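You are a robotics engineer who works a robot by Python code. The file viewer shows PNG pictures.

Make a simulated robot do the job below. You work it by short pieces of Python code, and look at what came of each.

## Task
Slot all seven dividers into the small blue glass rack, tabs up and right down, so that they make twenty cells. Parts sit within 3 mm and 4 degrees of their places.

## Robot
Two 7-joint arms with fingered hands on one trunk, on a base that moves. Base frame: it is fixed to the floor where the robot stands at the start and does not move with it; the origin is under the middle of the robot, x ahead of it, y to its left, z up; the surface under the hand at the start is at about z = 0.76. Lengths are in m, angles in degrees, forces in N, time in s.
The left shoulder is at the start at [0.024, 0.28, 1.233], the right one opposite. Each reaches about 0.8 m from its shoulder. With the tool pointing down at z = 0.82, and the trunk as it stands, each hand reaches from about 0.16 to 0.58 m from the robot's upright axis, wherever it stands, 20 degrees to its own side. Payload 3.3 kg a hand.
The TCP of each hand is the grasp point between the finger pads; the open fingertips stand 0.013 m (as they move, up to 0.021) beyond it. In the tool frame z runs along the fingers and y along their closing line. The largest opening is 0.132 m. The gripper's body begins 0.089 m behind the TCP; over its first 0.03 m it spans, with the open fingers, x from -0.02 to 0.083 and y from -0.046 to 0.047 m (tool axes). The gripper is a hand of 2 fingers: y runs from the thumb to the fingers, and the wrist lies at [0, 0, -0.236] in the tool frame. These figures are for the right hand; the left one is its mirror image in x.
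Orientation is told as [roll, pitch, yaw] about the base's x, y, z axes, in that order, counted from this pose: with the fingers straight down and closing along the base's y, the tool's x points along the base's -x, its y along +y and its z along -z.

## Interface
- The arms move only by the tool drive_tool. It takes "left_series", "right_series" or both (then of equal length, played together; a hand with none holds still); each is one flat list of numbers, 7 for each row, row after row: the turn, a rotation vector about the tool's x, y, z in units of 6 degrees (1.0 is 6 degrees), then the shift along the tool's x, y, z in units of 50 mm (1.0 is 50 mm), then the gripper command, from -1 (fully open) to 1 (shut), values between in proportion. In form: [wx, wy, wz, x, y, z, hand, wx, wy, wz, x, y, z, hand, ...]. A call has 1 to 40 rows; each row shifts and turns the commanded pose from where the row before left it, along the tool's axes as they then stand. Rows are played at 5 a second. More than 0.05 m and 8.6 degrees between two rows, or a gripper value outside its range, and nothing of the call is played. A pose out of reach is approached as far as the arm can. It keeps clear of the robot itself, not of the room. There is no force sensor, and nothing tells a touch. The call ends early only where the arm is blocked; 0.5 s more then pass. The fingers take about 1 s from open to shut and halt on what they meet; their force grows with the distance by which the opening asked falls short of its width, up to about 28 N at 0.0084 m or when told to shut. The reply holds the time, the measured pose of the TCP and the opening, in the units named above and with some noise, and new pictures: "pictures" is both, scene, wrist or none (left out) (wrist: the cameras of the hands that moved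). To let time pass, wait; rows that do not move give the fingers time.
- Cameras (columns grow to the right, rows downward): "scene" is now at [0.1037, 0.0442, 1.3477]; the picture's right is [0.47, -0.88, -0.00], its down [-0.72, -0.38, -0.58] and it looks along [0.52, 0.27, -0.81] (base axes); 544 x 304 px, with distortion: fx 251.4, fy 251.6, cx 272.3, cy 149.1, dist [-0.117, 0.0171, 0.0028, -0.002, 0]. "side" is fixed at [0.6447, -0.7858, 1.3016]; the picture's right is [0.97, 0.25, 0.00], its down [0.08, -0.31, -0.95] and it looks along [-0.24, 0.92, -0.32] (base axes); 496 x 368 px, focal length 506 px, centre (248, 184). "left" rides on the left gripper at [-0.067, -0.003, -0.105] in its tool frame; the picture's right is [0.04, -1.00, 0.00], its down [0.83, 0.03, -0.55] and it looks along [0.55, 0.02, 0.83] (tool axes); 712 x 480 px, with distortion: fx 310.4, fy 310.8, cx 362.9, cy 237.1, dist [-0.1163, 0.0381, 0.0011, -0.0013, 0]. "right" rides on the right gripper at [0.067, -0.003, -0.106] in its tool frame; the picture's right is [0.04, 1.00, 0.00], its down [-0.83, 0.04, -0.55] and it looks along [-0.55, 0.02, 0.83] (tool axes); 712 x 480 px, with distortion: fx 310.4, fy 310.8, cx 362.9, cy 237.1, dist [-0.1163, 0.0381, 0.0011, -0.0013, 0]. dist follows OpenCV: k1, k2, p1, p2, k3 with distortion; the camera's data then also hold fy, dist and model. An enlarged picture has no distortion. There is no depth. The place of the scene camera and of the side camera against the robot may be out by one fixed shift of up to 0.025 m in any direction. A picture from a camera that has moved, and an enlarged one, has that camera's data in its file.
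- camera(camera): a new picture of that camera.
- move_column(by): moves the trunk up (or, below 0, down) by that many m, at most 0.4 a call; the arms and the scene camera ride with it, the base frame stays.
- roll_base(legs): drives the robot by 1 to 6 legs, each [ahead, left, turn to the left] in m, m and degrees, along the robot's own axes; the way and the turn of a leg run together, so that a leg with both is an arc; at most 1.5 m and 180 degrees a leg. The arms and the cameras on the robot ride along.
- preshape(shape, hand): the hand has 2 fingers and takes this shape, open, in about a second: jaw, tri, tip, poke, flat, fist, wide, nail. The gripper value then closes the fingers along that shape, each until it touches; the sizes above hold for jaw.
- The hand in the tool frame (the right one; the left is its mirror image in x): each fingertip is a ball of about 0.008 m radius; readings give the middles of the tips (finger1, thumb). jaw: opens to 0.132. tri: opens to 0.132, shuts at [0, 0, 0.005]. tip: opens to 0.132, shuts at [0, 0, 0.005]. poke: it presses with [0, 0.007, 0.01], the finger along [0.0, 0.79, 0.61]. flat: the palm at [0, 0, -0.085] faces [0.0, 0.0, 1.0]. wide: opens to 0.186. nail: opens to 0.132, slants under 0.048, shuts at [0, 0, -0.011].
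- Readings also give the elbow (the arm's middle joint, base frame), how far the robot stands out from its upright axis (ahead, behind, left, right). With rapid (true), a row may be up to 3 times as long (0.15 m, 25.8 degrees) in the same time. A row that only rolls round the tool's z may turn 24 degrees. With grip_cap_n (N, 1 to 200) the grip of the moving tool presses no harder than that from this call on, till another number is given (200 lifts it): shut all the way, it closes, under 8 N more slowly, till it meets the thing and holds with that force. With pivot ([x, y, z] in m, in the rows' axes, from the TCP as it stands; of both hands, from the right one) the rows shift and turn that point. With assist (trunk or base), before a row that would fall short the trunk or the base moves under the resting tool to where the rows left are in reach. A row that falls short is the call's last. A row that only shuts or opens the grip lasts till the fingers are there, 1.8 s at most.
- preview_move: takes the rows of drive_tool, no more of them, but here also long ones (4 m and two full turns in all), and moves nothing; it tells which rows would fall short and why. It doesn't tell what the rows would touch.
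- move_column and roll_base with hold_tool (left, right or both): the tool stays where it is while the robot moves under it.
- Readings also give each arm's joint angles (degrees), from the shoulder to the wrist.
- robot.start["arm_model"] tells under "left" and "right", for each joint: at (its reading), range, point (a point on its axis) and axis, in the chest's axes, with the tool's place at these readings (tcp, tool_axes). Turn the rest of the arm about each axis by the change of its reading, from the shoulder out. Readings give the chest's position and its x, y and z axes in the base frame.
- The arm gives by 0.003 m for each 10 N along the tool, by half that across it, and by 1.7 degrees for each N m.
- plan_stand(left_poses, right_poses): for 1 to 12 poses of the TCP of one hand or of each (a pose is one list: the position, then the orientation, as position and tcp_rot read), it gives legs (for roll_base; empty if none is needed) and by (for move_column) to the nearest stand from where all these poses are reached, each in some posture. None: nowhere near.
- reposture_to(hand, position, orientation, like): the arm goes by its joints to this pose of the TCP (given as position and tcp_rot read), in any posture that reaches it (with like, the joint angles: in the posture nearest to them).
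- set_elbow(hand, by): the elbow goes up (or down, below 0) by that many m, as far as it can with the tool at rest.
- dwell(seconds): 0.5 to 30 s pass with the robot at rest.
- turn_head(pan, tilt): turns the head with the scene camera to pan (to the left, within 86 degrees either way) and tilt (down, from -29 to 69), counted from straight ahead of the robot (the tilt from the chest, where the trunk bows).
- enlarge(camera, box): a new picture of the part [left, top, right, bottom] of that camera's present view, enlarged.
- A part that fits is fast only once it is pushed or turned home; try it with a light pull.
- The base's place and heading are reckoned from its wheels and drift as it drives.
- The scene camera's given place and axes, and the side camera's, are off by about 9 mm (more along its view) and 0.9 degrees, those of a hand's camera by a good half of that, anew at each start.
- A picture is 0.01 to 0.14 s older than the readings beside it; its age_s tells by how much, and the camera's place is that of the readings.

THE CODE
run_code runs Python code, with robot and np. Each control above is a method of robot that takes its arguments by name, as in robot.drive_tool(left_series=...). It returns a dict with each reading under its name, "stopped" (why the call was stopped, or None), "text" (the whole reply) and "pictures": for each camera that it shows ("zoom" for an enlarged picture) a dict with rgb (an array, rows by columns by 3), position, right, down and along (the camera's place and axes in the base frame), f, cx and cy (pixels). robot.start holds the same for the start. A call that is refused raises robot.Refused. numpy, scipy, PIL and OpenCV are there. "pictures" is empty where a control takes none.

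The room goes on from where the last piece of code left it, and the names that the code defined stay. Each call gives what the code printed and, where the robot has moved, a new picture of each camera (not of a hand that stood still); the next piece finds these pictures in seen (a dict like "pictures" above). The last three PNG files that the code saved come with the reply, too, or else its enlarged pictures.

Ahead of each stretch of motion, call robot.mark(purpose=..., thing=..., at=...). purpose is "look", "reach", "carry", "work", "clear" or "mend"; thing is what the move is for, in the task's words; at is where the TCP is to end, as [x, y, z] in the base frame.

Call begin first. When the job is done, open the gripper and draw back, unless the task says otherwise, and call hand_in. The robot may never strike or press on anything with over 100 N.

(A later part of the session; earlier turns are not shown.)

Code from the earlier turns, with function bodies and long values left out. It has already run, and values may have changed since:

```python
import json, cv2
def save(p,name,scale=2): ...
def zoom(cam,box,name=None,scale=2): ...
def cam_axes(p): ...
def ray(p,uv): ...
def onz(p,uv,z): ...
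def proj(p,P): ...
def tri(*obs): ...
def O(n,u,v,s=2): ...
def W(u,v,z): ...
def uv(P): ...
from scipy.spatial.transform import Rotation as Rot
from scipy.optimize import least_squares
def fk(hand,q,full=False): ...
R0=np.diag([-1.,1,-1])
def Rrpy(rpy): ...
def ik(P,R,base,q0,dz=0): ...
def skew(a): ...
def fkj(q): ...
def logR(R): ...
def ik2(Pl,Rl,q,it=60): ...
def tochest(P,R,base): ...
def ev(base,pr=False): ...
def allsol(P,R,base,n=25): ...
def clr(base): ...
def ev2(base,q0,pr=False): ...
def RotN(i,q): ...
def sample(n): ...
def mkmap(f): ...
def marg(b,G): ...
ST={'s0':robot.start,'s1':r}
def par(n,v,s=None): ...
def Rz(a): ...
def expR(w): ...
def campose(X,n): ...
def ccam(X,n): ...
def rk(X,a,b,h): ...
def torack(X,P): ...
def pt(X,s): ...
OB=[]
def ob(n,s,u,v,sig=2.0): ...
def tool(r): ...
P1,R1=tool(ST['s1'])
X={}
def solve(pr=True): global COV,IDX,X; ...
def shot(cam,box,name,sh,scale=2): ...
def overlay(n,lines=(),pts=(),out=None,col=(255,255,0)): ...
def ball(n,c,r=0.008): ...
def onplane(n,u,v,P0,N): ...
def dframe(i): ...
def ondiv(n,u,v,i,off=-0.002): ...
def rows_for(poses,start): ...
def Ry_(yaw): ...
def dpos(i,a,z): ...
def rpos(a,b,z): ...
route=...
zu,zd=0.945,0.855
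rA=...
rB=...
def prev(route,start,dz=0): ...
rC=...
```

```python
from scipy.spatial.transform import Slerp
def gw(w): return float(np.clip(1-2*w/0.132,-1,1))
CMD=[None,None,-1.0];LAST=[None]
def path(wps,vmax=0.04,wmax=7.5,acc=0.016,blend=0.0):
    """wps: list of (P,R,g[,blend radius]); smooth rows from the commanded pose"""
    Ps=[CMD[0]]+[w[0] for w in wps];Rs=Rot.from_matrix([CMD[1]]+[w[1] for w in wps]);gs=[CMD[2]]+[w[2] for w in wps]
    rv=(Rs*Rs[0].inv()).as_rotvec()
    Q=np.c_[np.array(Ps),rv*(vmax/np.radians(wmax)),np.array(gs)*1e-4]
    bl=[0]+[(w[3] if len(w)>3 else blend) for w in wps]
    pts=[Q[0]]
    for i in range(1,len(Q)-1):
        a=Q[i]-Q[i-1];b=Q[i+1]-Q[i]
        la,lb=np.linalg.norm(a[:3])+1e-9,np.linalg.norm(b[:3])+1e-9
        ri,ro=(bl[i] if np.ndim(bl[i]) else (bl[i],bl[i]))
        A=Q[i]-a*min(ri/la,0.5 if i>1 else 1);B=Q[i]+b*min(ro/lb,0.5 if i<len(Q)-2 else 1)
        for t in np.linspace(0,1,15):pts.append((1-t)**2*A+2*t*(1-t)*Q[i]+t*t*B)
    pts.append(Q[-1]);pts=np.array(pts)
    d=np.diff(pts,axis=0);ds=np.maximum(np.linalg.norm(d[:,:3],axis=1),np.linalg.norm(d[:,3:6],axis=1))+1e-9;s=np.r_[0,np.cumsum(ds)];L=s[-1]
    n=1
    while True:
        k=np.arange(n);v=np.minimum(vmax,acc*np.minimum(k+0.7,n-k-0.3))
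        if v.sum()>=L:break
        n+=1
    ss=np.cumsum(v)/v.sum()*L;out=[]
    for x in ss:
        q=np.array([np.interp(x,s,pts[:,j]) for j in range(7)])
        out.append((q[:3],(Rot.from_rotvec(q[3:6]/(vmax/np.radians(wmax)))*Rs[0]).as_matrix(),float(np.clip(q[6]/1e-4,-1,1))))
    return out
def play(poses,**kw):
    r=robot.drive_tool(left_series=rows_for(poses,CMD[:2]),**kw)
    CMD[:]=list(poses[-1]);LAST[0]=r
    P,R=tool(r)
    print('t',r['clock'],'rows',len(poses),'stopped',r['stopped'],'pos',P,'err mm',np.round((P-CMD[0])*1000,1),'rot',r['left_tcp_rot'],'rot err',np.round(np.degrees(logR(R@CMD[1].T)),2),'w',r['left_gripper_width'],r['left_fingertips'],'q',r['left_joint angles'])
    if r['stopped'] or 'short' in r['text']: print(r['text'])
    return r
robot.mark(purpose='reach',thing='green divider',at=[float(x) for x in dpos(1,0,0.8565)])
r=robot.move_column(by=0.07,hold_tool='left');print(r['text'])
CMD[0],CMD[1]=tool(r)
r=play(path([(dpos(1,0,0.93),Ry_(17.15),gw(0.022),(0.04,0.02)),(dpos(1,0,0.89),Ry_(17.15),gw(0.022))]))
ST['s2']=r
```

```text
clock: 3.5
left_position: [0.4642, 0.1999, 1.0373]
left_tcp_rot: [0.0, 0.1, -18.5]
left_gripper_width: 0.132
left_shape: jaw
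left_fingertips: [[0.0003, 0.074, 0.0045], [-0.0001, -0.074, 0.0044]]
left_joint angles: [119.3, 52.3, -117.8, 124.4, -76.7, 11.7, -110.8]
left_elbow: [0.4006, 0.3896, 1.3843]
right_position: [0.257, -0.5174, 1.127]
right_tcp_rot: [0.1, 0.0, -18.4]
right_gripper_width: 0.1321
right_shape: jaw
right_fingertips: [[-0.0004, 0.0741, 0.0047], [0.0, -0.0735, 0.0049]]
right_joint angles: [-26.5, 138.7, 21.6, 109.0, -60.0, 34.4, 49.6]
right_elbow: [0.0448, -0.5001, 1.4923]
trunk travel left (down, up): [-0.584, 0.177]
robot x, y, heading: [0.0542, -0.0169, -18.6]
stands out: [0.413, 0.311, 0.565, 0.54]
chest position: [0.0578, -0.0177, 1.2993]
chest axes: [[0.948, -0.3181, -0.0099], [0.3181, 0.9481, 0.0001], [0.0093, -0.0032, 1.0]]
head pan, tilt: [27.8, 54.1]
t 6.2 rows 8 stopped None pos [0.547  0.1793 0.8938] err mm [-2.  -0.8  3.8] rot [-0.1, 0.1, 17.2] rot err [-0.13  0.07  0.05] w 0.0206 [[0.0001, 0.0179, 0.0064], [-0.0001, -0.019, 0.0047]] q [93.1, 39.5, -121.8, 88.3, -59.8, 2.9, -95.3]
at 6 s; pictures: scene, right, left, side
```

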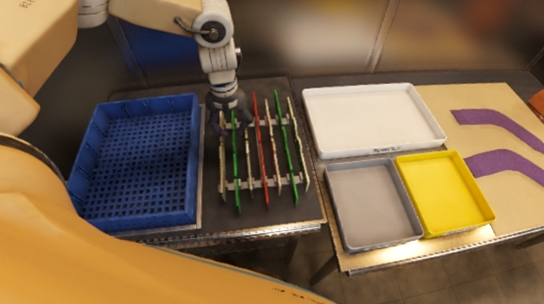

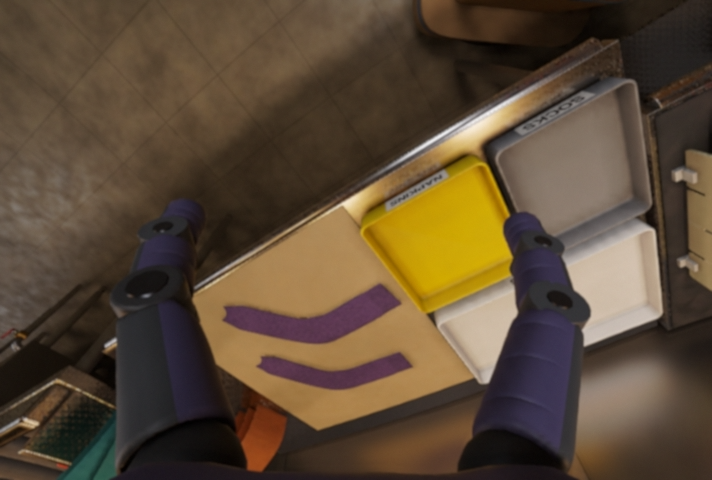

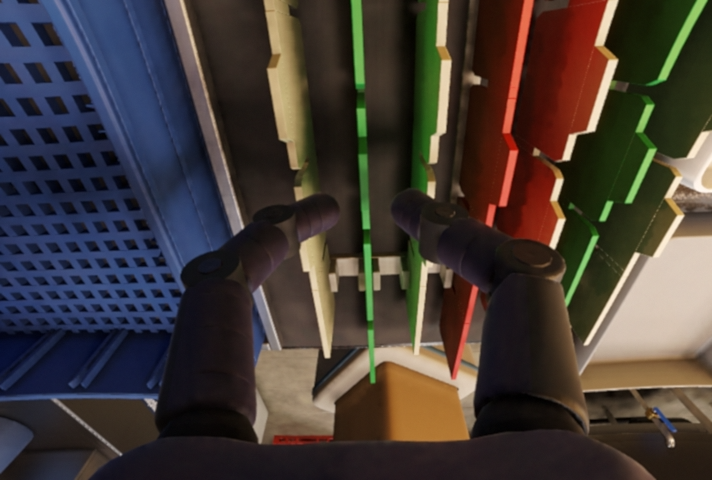

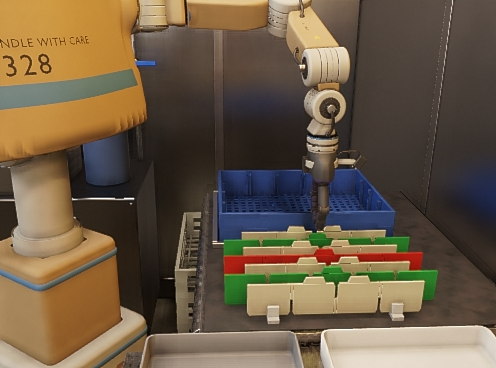

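```python
def readpose(n=6):
    Ps=[];Rs=[]
    for i in range(n):
        p=robot.camera(camera='left')['pictures']['left'];Ps.append(p['position']);Rs.append(cam_axes(p).T)
    return np.array(Ps),np.array(Rs)
rr=robot.camera(camera='left');print(rr['text'],rr.keys())
Ps,Rs=readpose();print(Ps,Rs.std(0))
print(seen['left']['position'])
shot('scene',[195,70,265,150],'x','s2');shot('left',[250,150,500,400],'y','s2');shot('side',[280,170,365,255],'z','s2')
```

```text
taken dict_keys(['stopped', 'text', 'taken', 'pictures'])
[[0.6118 0.1961 0.9985]
 [0.6118 0.1961 0.9985]
 [0.6118 0.1961 0.9985]
 [0.6118 0.1961 0.9985]
 [0.6118 0.1961 0.9985]
 [0.6118 0.1961 0.9985]] [[0. 0. 0.]
 [0. 0. 0.]
 [0. 0. 0.]]
[0.6118 0.1961 0.9985]
at 6 s; pictures: x.png, y.png, z.png
```

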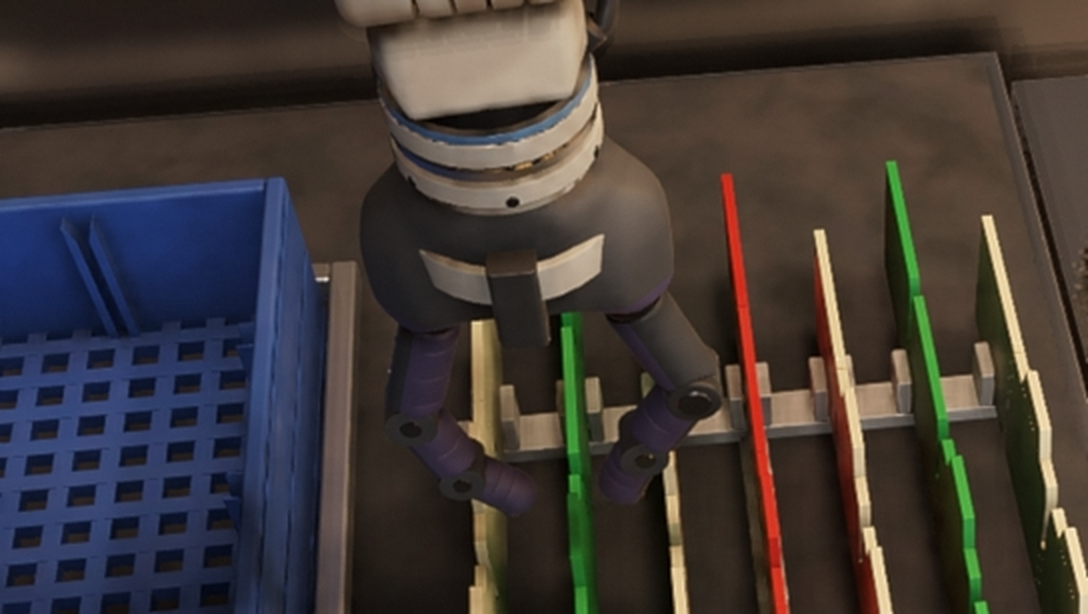

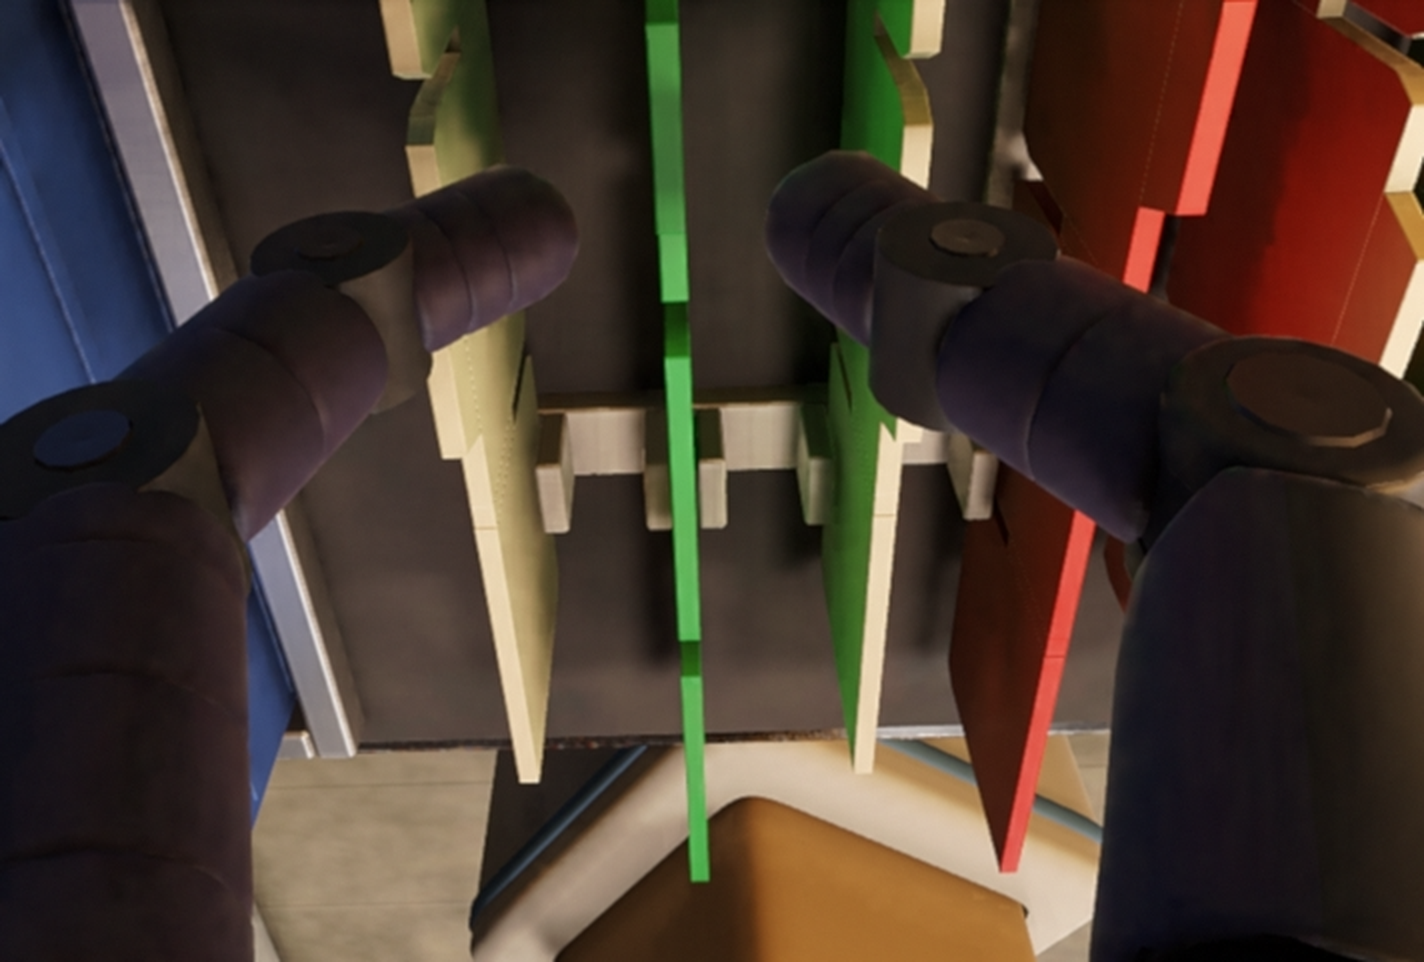

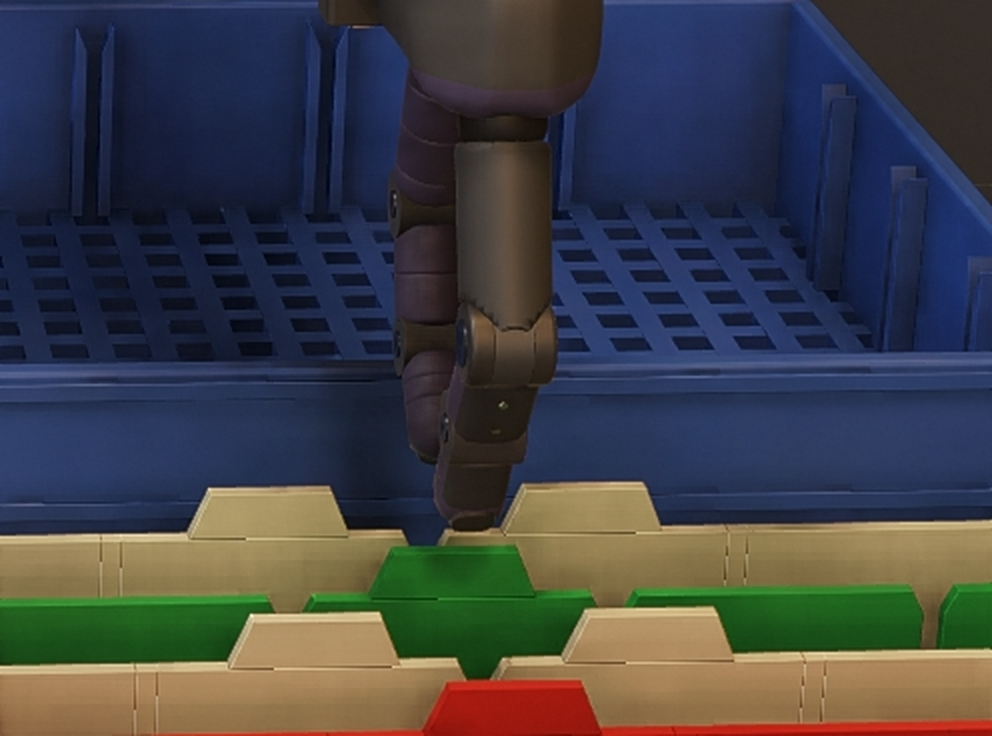

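```python
def dpt(i,a,h):
    def f(Y):
        d=Y['dv%d'%i];an=np.radians(d[2]);return np.array([d[0]+a*np.cos(an),d[1]+a*np.sin(an),Y['zt'][0]+h])
    return ('f',f)
def newshot(sh,cams=('left','scene')):
    for c in cams:par('n_%s_%s'%(c,sh),np.zeros(6),[.0004]*3+[.0015]*3)
newshot('s2')
for i,(u,v) in enumerate([(530,782),(700,881),(864,773),(1010,872)]):ob('y',('dv',i,-1),u,v)
ob('y',dpt(1,-.0151,.013),672,235,4);ob('y',dpt(1,-.0337,0),676,301,4);ob('y',dpt(1,-.0439,0),679,357,4);ob('y',dpt(1,-.1113,0),689,640,3);ob('y',dpt(1,-.1215,0),692,676,3)
ob('x',('dv',3,1),727,175,3);ob('x',('dv',4,1),820,230,3);ob('x',('dv',5,1),891,162,3);ob('x',('dv',6,1),987,216,3);ob('x',('corner',1,-1),284,177,4);ob('x',('ga',1,-1,1,0),66,217,3);ob('x',('ga',1,-1,-1,0),95,216,3)
shot('left',[0,300,200,420],'A','s2');shot('left',[470,20,712,360],'B','s2')
P2,R2=tool(ST['s2']);cs=[P2+R2@t for t in ST['s2']['left_fingertips']]
overlay('y',[ball('y',c) for c in cs],cs+[pt(X,o[1]) for o in OB if o[0]=='y'])
```

```text
at 6 s; pictures: A.png, B.png, y_ov.png
```

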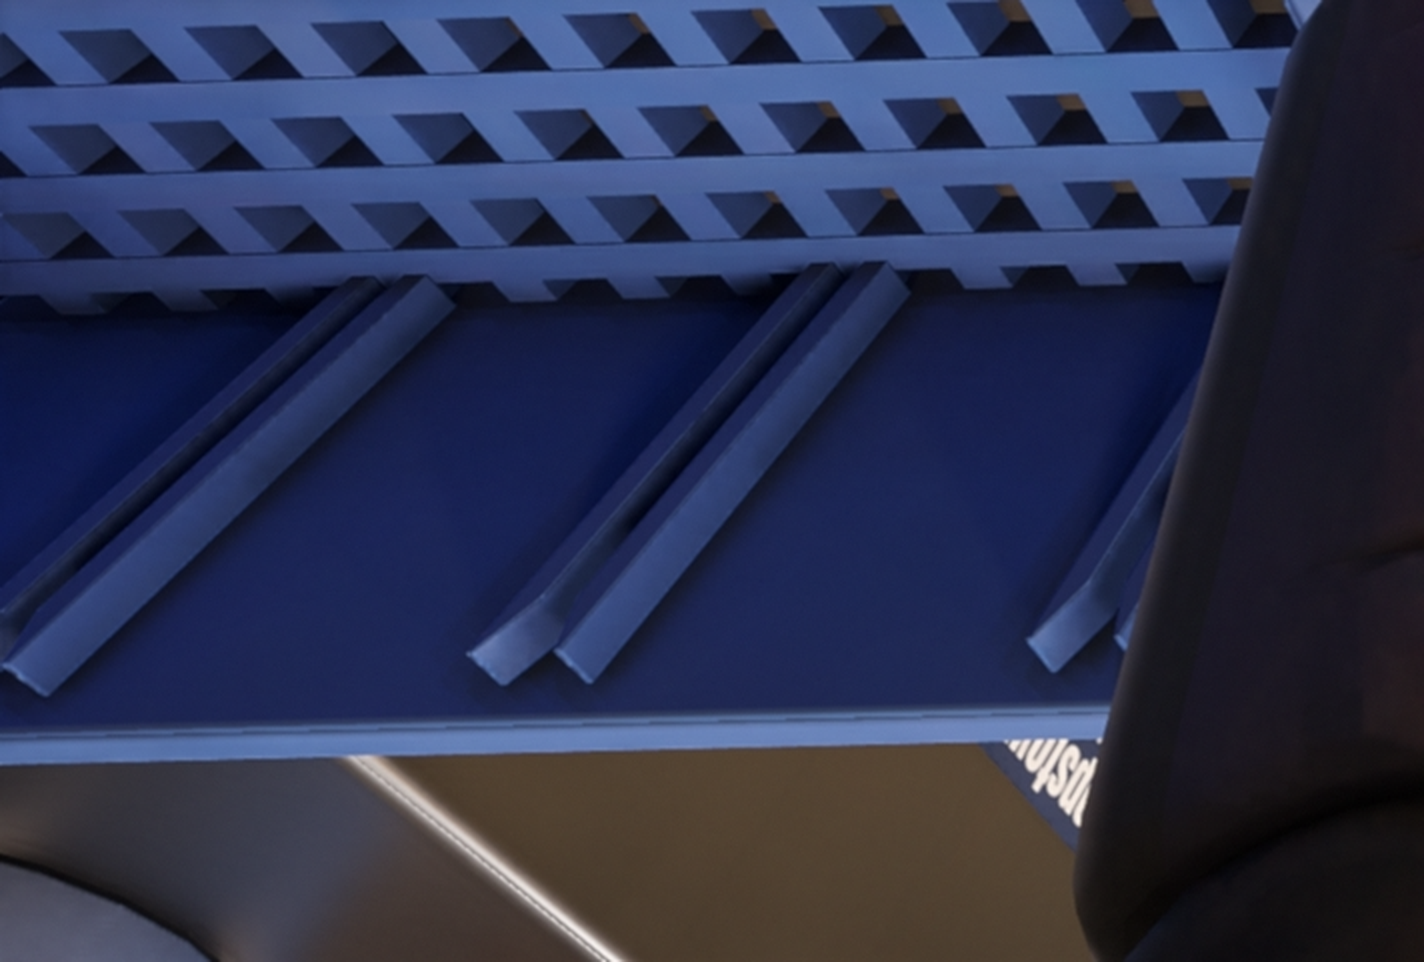

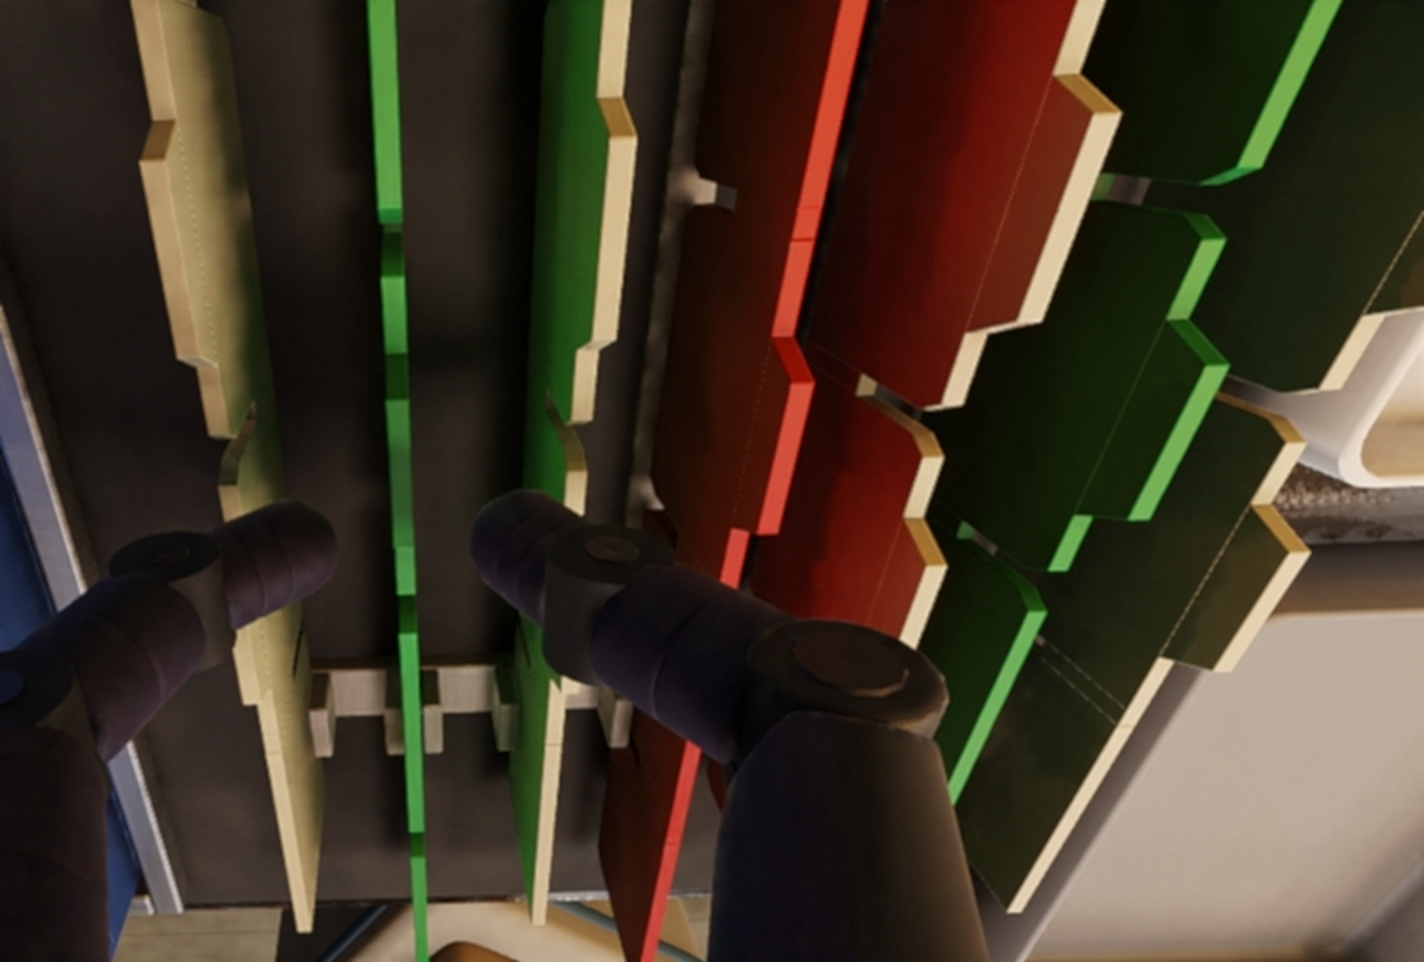

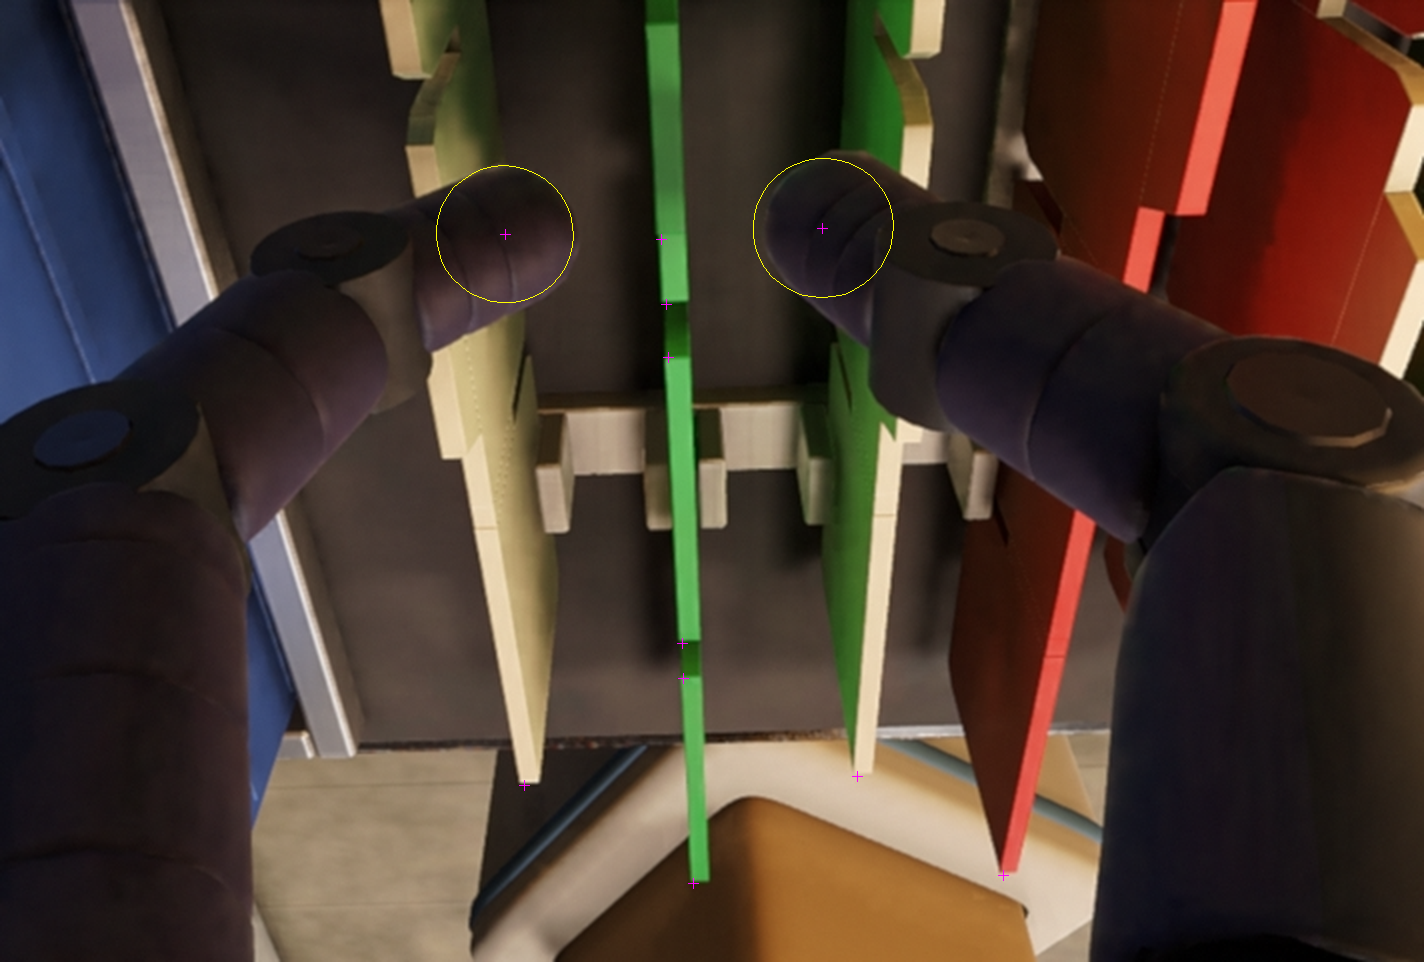

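```python
for b,sd,e,u,v in [(1,-1,0,49,696),(1,-1,1,3,666),(0,1,0,503,686),(0,1,1,467,654),(0,-1,0,590,684),(0,-1,1,555,651),(-1,1,0,1054,673),(-1,1,1,1027,641),(1,1,2,364,277),(1,-1,2,416,276),(0,1,2,822,263),(0,-1,2,876,262)]:ob('A',('ga',-1,b,sd,e),u,v,3)
ob('B',('dv',6,-1),1015,911);ob('B',dpt(1,.0151,.013),398,401,3);ob('B',dpt(1,.0439,0),390,209,4);ob('B',dpt(1,.0337,0),393,277,4)
for i,a,u,v in [(0,.054,153,160),(2,.054,622,135),(4,.054,1106,112),(4,.0238,1033,322),(4,-.0238,935,564),(6,-.0238,1299,552),(6,-.054,1221,670),(3,.0151,802,383),(3,-.0151,769,534),(5,.0151,1217,364),(5,-.0151,1139,519),(2,.0238,605,344),(0,.0238,187,359)]:ob('B',dpt(i,a,.013),u,v,3)
ob('y',('w',cs[0]),510,235,3);ob('y',('w',cs[1]),835,226,3)
solve()
print('divider 1 in tool frame',(dframe(1)[0]-P2)@R2, 'true? cam noise',X['n_left_s2'])
```

```text
rms 0.5211189021786574 bad []
rack [ 0.4668  0.4446  0.8635 17.1158] [0.0009 0.0007 0.0009 0.1696]
La [0.2016] [0.0006]
Lb [0.1627] [0.0005]
Ia [0.1942] [0.0005]
Ib [0.1546] [0.0005]
pa [0.0779] [0.0002]
pb [0.0777] [0.0002]
g [0.006] [0.0001]
d [0.0052] [0.0005]
e [0.0077] [0.0001]
H [0.0709] [0.0006]
rc [0.0045] [0.0002]
Ll [0.3867] [0.0009]
Ls [0.3092] [0.0008]
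zt [0.8524] [0.0006]
dv0 [ 0.5384  0.2139 17.1781] [0.0004 0.0004 0.2031]
dv1 [ 0.5489  0.1794 17.0841] [0.0004 0.0004 0.1879]
dv2 [ 0.5595  0.1452 17.1791] [0.0004 0.0004 0.1971]
dv3 [ 0.5702  0.1109 17.1763] [0.0005 0.0005 0.1938]
dv4 [ 0.5808  0.0767 17.2105] [0.0005 0.0006 0.2032]
dv5 [ 0.5915  0.0425 17.2158] [0.0006 0.0006 0.1987]
dv6 [ 0.6021  0.0081 17.2382] [0.0007 0.0007 0.2169]
side [-0.007   0.0019  0.0106  0.0005  0.0098 -0.006 ] [0.0031 0.0013 0.0024 0.0011 0.0029 0.0013]
scene [-0.0055  0.0078 -0.0029 -0.0059  0.0044 -0.0124] [0.0038 0.0056 0.006  0.0021 0.0024 0.0028]
sshift [-0.0061  0.0084 -0.0057] [0.004  0.0039 0.0071]
left [-0.0003  0.0072 -0.0043  0.0059 -0.0013  0.0011] [0.0005 0.0004 0.0005 0.0017 0.0022 0.0025]
odo [ 0.0004  0.0008 -0.006 ] [0.0011 0.0011 0.0017]
divider 1 in tool frame [-0.002  -0.0004  0.0414] true? cam noise [-0.0003  0.0001 -0.0002  0.0003 -0.0001  0.0002]
at 6 s; pictures: none, as the robot has not moved
```

```python
def sync(): CMD[0],CMD[1]=tool(LAST[0])
ZG=float(X['zt'][0])+0.008
def gpose(i,a,z):
    c,R=dframe(i);P=c+R[:,0]*a+R[:,1]*0.0004;P[2]=z;return P,Ry_(17.18)
sync()
p=path([(*gpose(1,0,ZG),gw(0.02))])
p+=[(p[-1][0],p[-1][1],1.0)]
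r=play(p);ST['s3']=r
shot('left',[250,100,500,400],'C','s3');shot('side',[215,190,445,300],'D','s3')
```

```text
t 8.7 rows 4 stopped None pos [0.5507 0.1803 0.8591] err mm [ 1.9  0.5 -1.3] rot [0.0, 0.1, 17.2] rot err [-0.03  0.1   0.02] w 0.0004 [[-0.0001, 0.0072, 0.0048], [0.0009, -0.0072, 0.0033]] q [88.6, 36.8, -124.5, 82.5, -54.4, 2.9, -97.2]
at 9 s; pictures: scene, left, side, C.png, D.png
```

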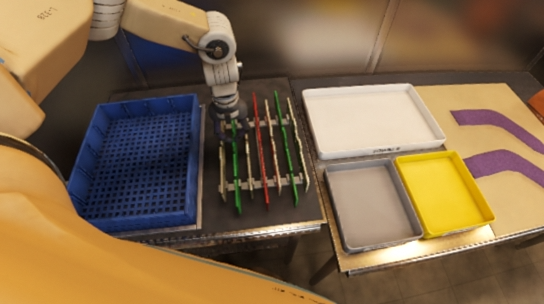

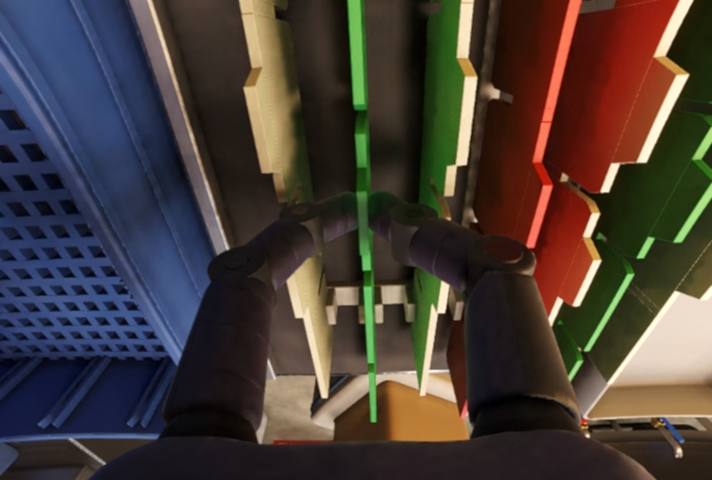

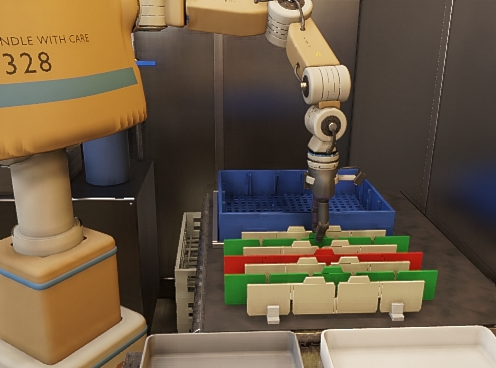

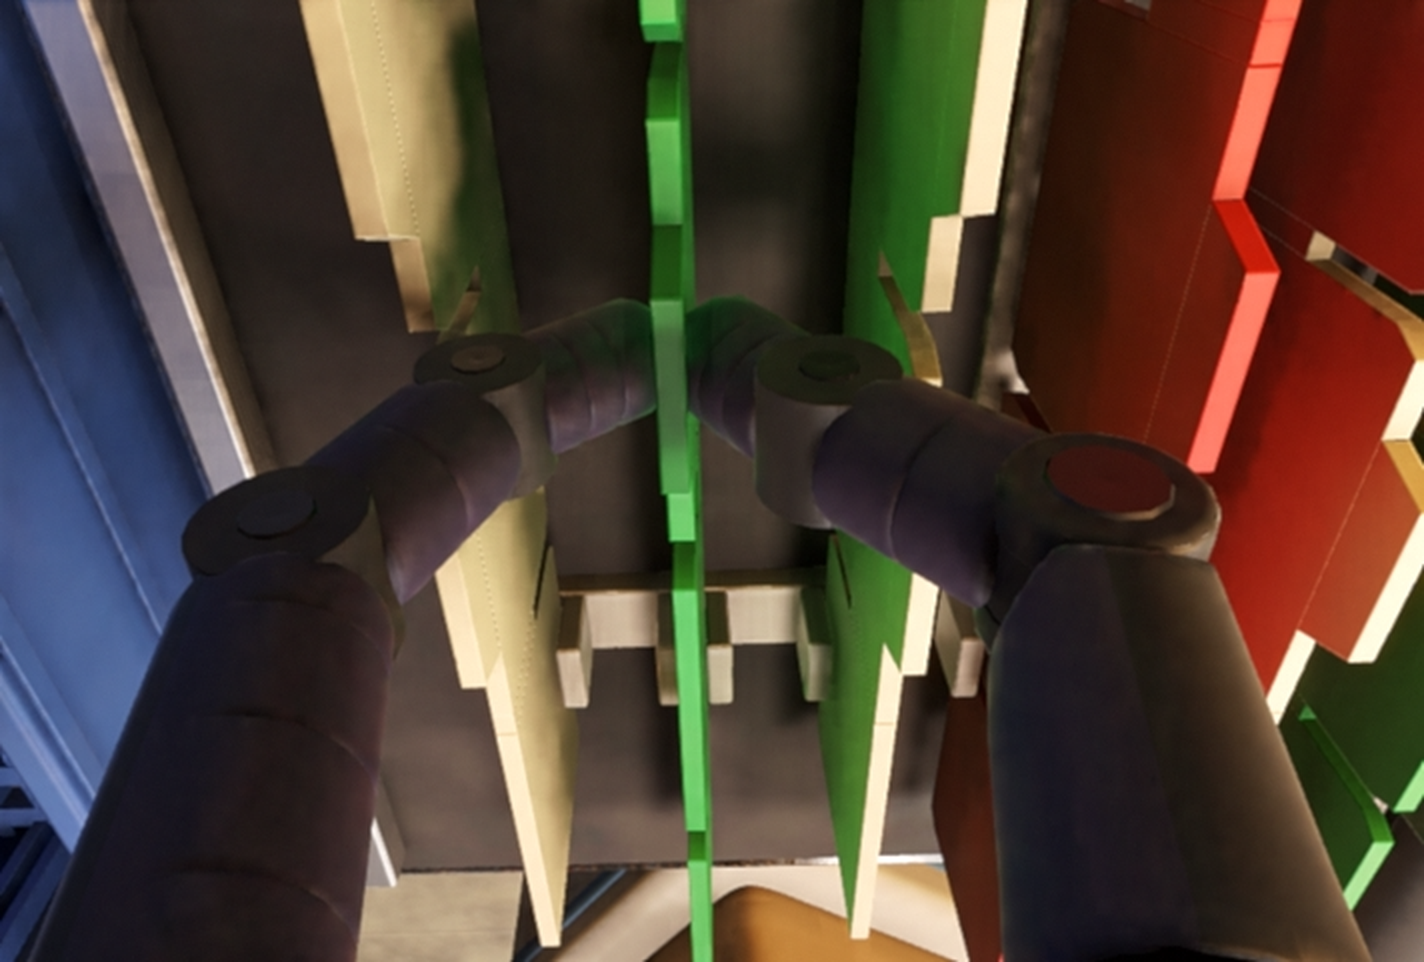

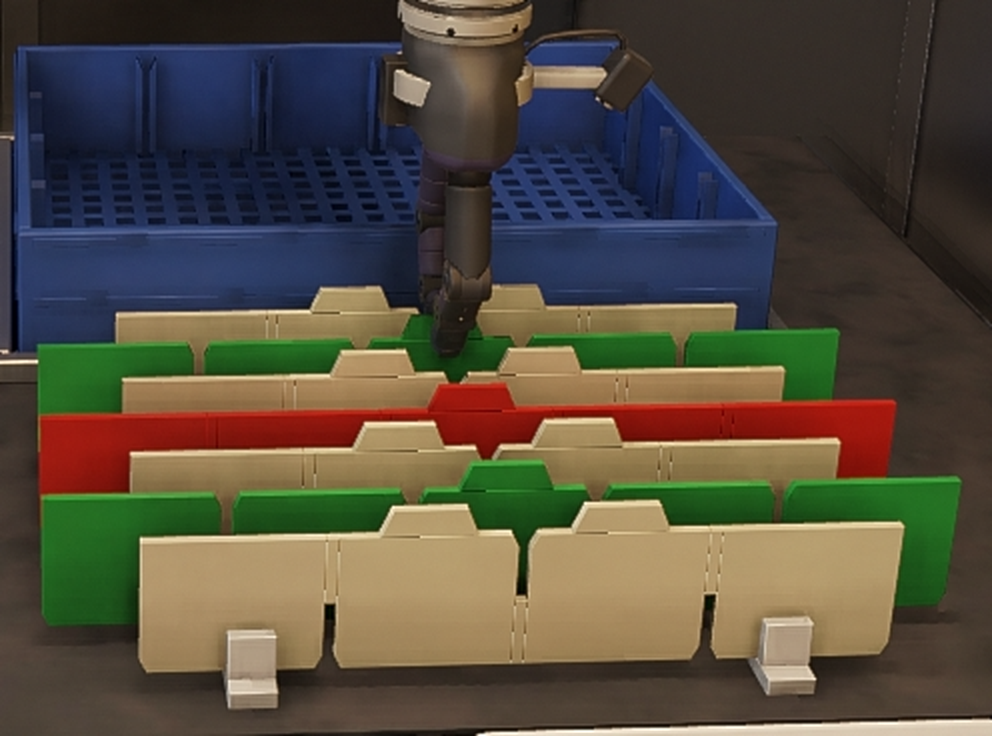

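```python
sync()
robot.mark(purpose='carry',thing='green divider',at=[float(x) for x in rpos(0,0.0777,0.86)])
def hold(p,n=1): return p+[p[-1]]*n
r=play(hold(path([(CMD[0]+[0,0,0.09],CMD[1],1.0)],acc=0.01)));ST['s4']=r
shot('left',[250,0,500,480],'E','s4');shot('side',[215,150,445,290],'F','s4');shot('scene',[180,60,300,210],'G','s4')
```

```text
t 10.4 rows 7 stopped None pos [0.55   0.1805 0.9502] err mm [-0.7  0.2  1.1] rot [-0.1, 0.0, 17.2] rot err [-0.07 -0.13  0.  ] w 0.0002 [[-0.0001, 0.0072, 0.0048], [0.0009, -0.0072, 0.0033]] q [101.3, 41.5, -120.9, 93.1, -65.8, 6.8, -93.4]
at 10 s; pictures: scene, left, side, E.png, F.png, G.png
```

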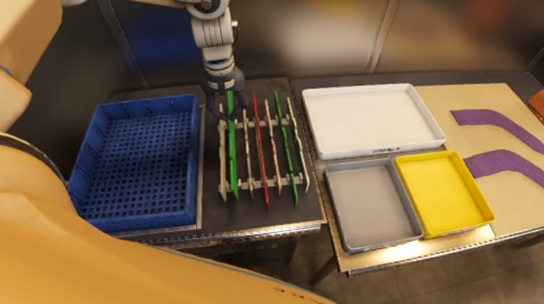

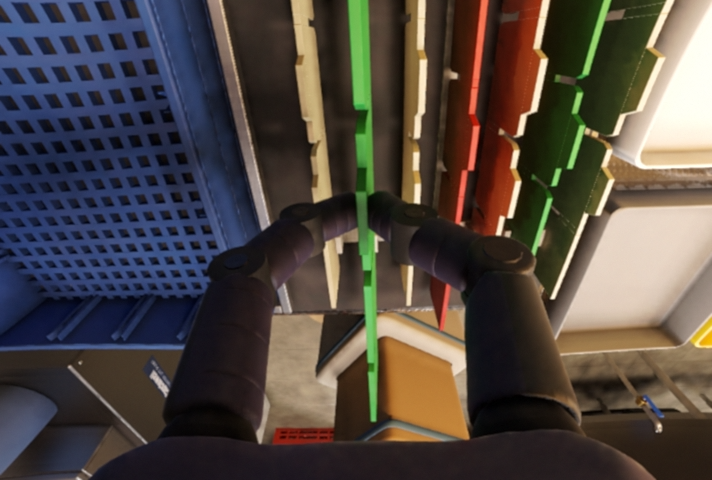

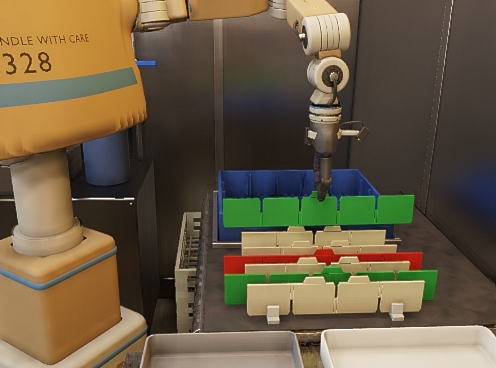

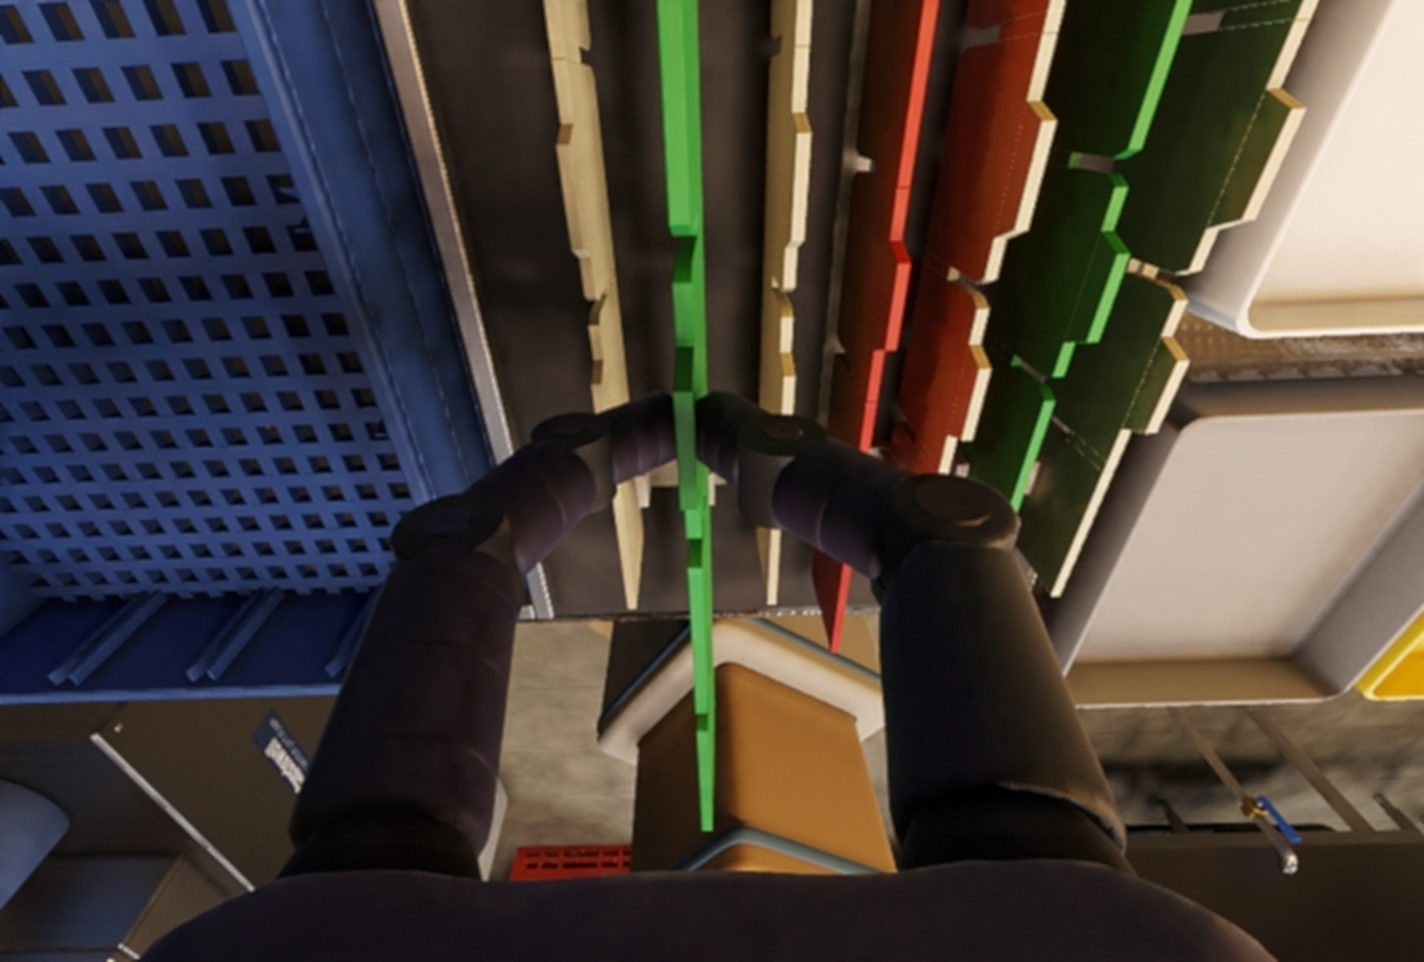

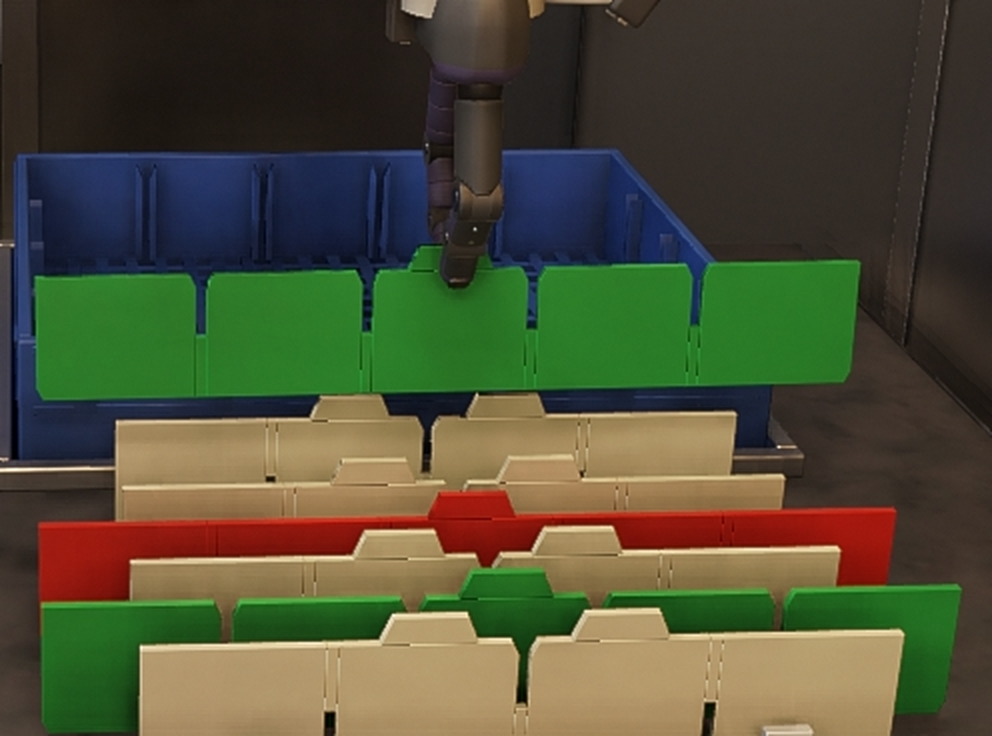

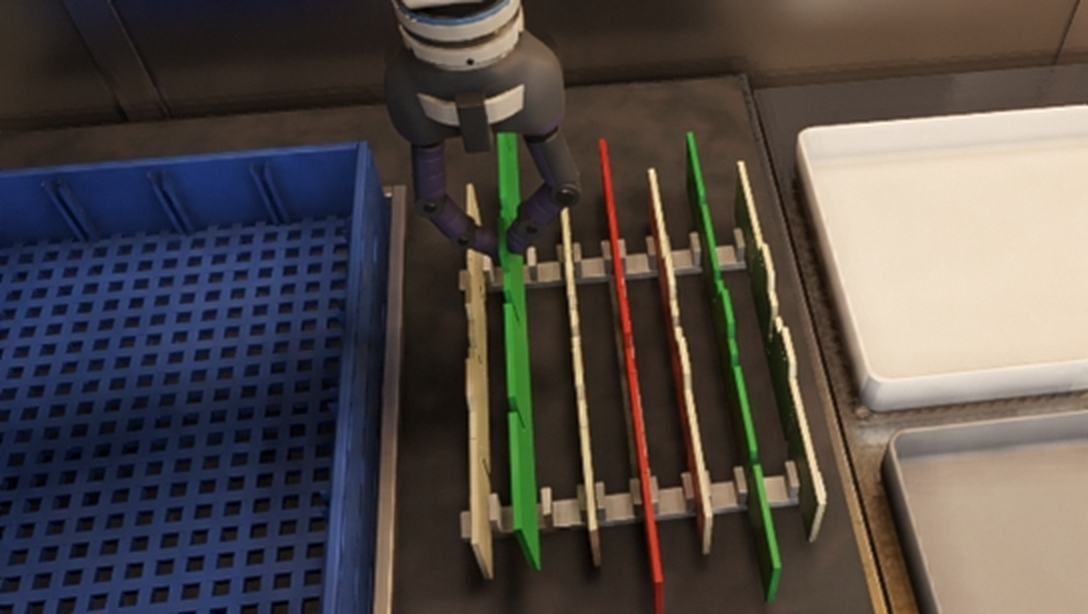

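```python
TH=0.004
def outline(kind):
    p=0.0778;s=0.0026;c=0.0026;cv=0.0055;H=0.06
    L=(X['Ls'][0] if kind=='beige' else X['Ll'][0])/2
    ups={'green':[-1.5*p,-.5*p,.5*p,1.5*p],'beige':[0],'red':[]}[kind]
    dns={'green':[],'beige':[-p,p],'red':[-1.5*p,-.5*p,.5*p,1.5*p]}[kind]
    tabs=[-p/2,p/2] if kind=='beige' else [0]
    top=[]
    for a in ups:top.append((a,[(a-s-c,0),(a-s,-cv),(a-s,-H/2),(a+s,-H/2),(a+s,-cv),(a+s+c,0)]))
    for a in tabs:top.append((a,[(a-.0197,0),(a-.0151,.013),(a+.0151,.013),(a+.0197,0)]))
    o=[(-L,0)]+sum([t[1] for t in sorted(top)],[])+[(L,0),(L,-H+.005),(L-.003,-H)]
    for a in dns[::-1]:o+=[(a+s+c,-H),(a+s,-H+cv),(a+s,-H/2),(a-s,-H/2),(a-s,-H+cv),(a-s-c,-H)]
    o+=[(-L+.003,-H),(-L,-H+.005)]
    o=np.array(o);return [np.c_[o[:,0],np.full(len(o),y),o[:,1]] for y in (-TH/2,TH/2)]
def iscol(kind,c):
    r,g,b=[c[...,i].astype(float) for i in range(3)]
    if kind=='green':return (g>1.3*r)&(g>1.3*b)&(g>25)
    if kind=='red':return (r>1.8*g)&(r>1.8*b)&(r>40)
    return (r>b*1.08)&(g>0.72*r)&(g<1.1*r)&(r>85)
def fitdiv(kind,names,P,R,iters=(10,6,4,3),prior=(0.004,0.06),show=True):
    A,B=outline(kind);n=len(A)
    E=[(F[i],F[(i+1)%n]) for F in (A,B) for i in range(n)]
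    S0=[];D0=[]
    for a,b in E:
        l=np.linalg.norm(b-a);k=max(1,int(l/0.003))
        for t in (np.arange(k)+.5)/k:S0.append(a+(b-a)*t);D0.append((b-a)/l)
    for i in range(n):S0.append((A[i]+B[i])/2);D0.append([0,1.,0])
    S0=np.array(S0);D0=np.array(D0);P0,R0_=P.copy(),R.copy()
    for w in iters:
        M=[]
        for nm in names:
            p=ccam(X,nm);im=np.asarray(p['rgb']).astype(np.float32);h,wd=im.shape[:2]
            mask=np.zeros((h*4,wd*4),np.uint8)
            pa,pb=[np.clip(proj(p,F@R.T+P)*4-.5,-2e4,2e4) for F in (A,B)]
            for poly in [pa,pb]+[np.array([pa[i],pa[(i+1)%n],pb[(i+1)%n],pb[i]]) for i in range(n)]:cv2.fillPoly(mask,[np.round(poly*16).astype(np.int32)],1,shift=4)
            S=S0@R.T+P;ok=((S-p['position'])@p['along'])>0.03
            q=proj(p,S);t=proj(p,S+D0@R.T*1e-4)-q;tl=np.linalg.norm(t,axis=1);t/=tl[:,None]+1e-12;nr=np.c_[t[:,1],-t[:,0]]
            ok&=(q[:,0]>w+4)&(q[:,0]<wd-w-4)&(q[:,1]>w+4)&(q[:,1]<h-w-4)
            for i in np.where(ok)[0]:
                m1=mask[int((q[i,1]+1.2*nr[i,1])*4),int((q[i,0]+1.2*nr[i,0])*4)];m2=mask[int((q[i,1]-1.2*nr[i,1])*4),int((q[i,0]-1.2*nr[i,0])*4)]
                if m1==m2:continue
                nn=nr[i]*(1 if m2 else -1);ss=np.arange(-w-2.5,w+2.51,.5)
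                xy=(q[i]+ss[:,None]*nn-.5).astype(np.float32)
                c=cv2.remap(im,xy[:,:1],xy[:,1:],cv2.INTER_LINEAR)[:,0]
                ins=iscol(kind,c);g=np.linalg.norm(c[2:]-c[:-2],axis=1);g=np.r_[0,g,0]
                best=None
                for j in range(5,len(ss)-5):
                    if g[j]>=g[j-1] and g[j]>g[j+1] and g[j]>6 and ins[j-4] and not ins[j+5]:
                        sc=g[j]/(1+(ss[j]/w)**2)
                        if best is None or sc>best[0]:best=(sc,ss[j]+.25*(g[j-1]-g[j+1])/(g[j-1]-2*g[j]+g[j+1]-1e-9))
                if best:M.append((nm,i,q[i]+best[1]*nn,nn))
        G={nm:(ccam(X,nm),np.array([m[1] for m in M if m[0]==nm],int),np.array([m[2] for m in M if m[0]==nm]),np.array([m[3] for m in M if m[0]==nm])) for nm in names if any(m[0]==nm for m in M)}
        def f(x):
            Rn=R@expR(x[3:]);Pn=P+x[:3];r=[]
            for nm,(p,ii,qq,nn) in G.items():r.append(((proj(p,S0[ii]@Rn.T+Pn)-qq)*nn).sum(1))
            return np.concatenate(r+[(Pn-P0)/prior[0],logR(R0_.T@Rn)/prior[1]])
        s=least_squares(f,np.zeros(6),x_scale=1e-3,loss='cauchy',f_scale=max(0.6,w/6))
        P=P+s.x[:3];R=R@expR(s.x[3:])
    k=0
    for nm,(p,ii,qq,nn) in G.items():
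        rr=s.fun[k:k+len(ii)];k+=len(ii);print('  ',nm,len(ii),'med',round(float(np.median(rr)),2),'mad',round(float(np.median(np.abs(rr))),2),end=';')
    print()
    if show:
        for nm in names:
            overlay(nm,[np.vstack([F,F[:1]])@R.T+P for F in (A,B)])
    return P,R
def inhand(P,R,r):
    Pt,Rt=tool(r);Pl,Rl=(P-Pt)@Rt,Rt.T@R
    print('in hand: pos mm',np.round(Pl*1000,1),'roll,pitch,yaw dev',np.round(np.degrees(logR(R0.T@Rl)),2));return Pl,Rl
c,Rd=dframe(1)
Pd,Rd=fitdiv('green',['E','F','G'],c+[0,0,0.091],Rd)
HL=inhand(Pd,Rd,ST['s4'])
```

```text
E 214 med -0.1 mad 0.21;   F 448 med 0.05 mad 0.28;   G 236 med -0.06 mad 0.15;
in hand: pos mm [1.8 0.3 6.6] roll,pitch,yaw dev [-3.33 -0.54 -0.09]
at 10 s; pictures: E_ov.png, F_ov.png, G_ov.png
```

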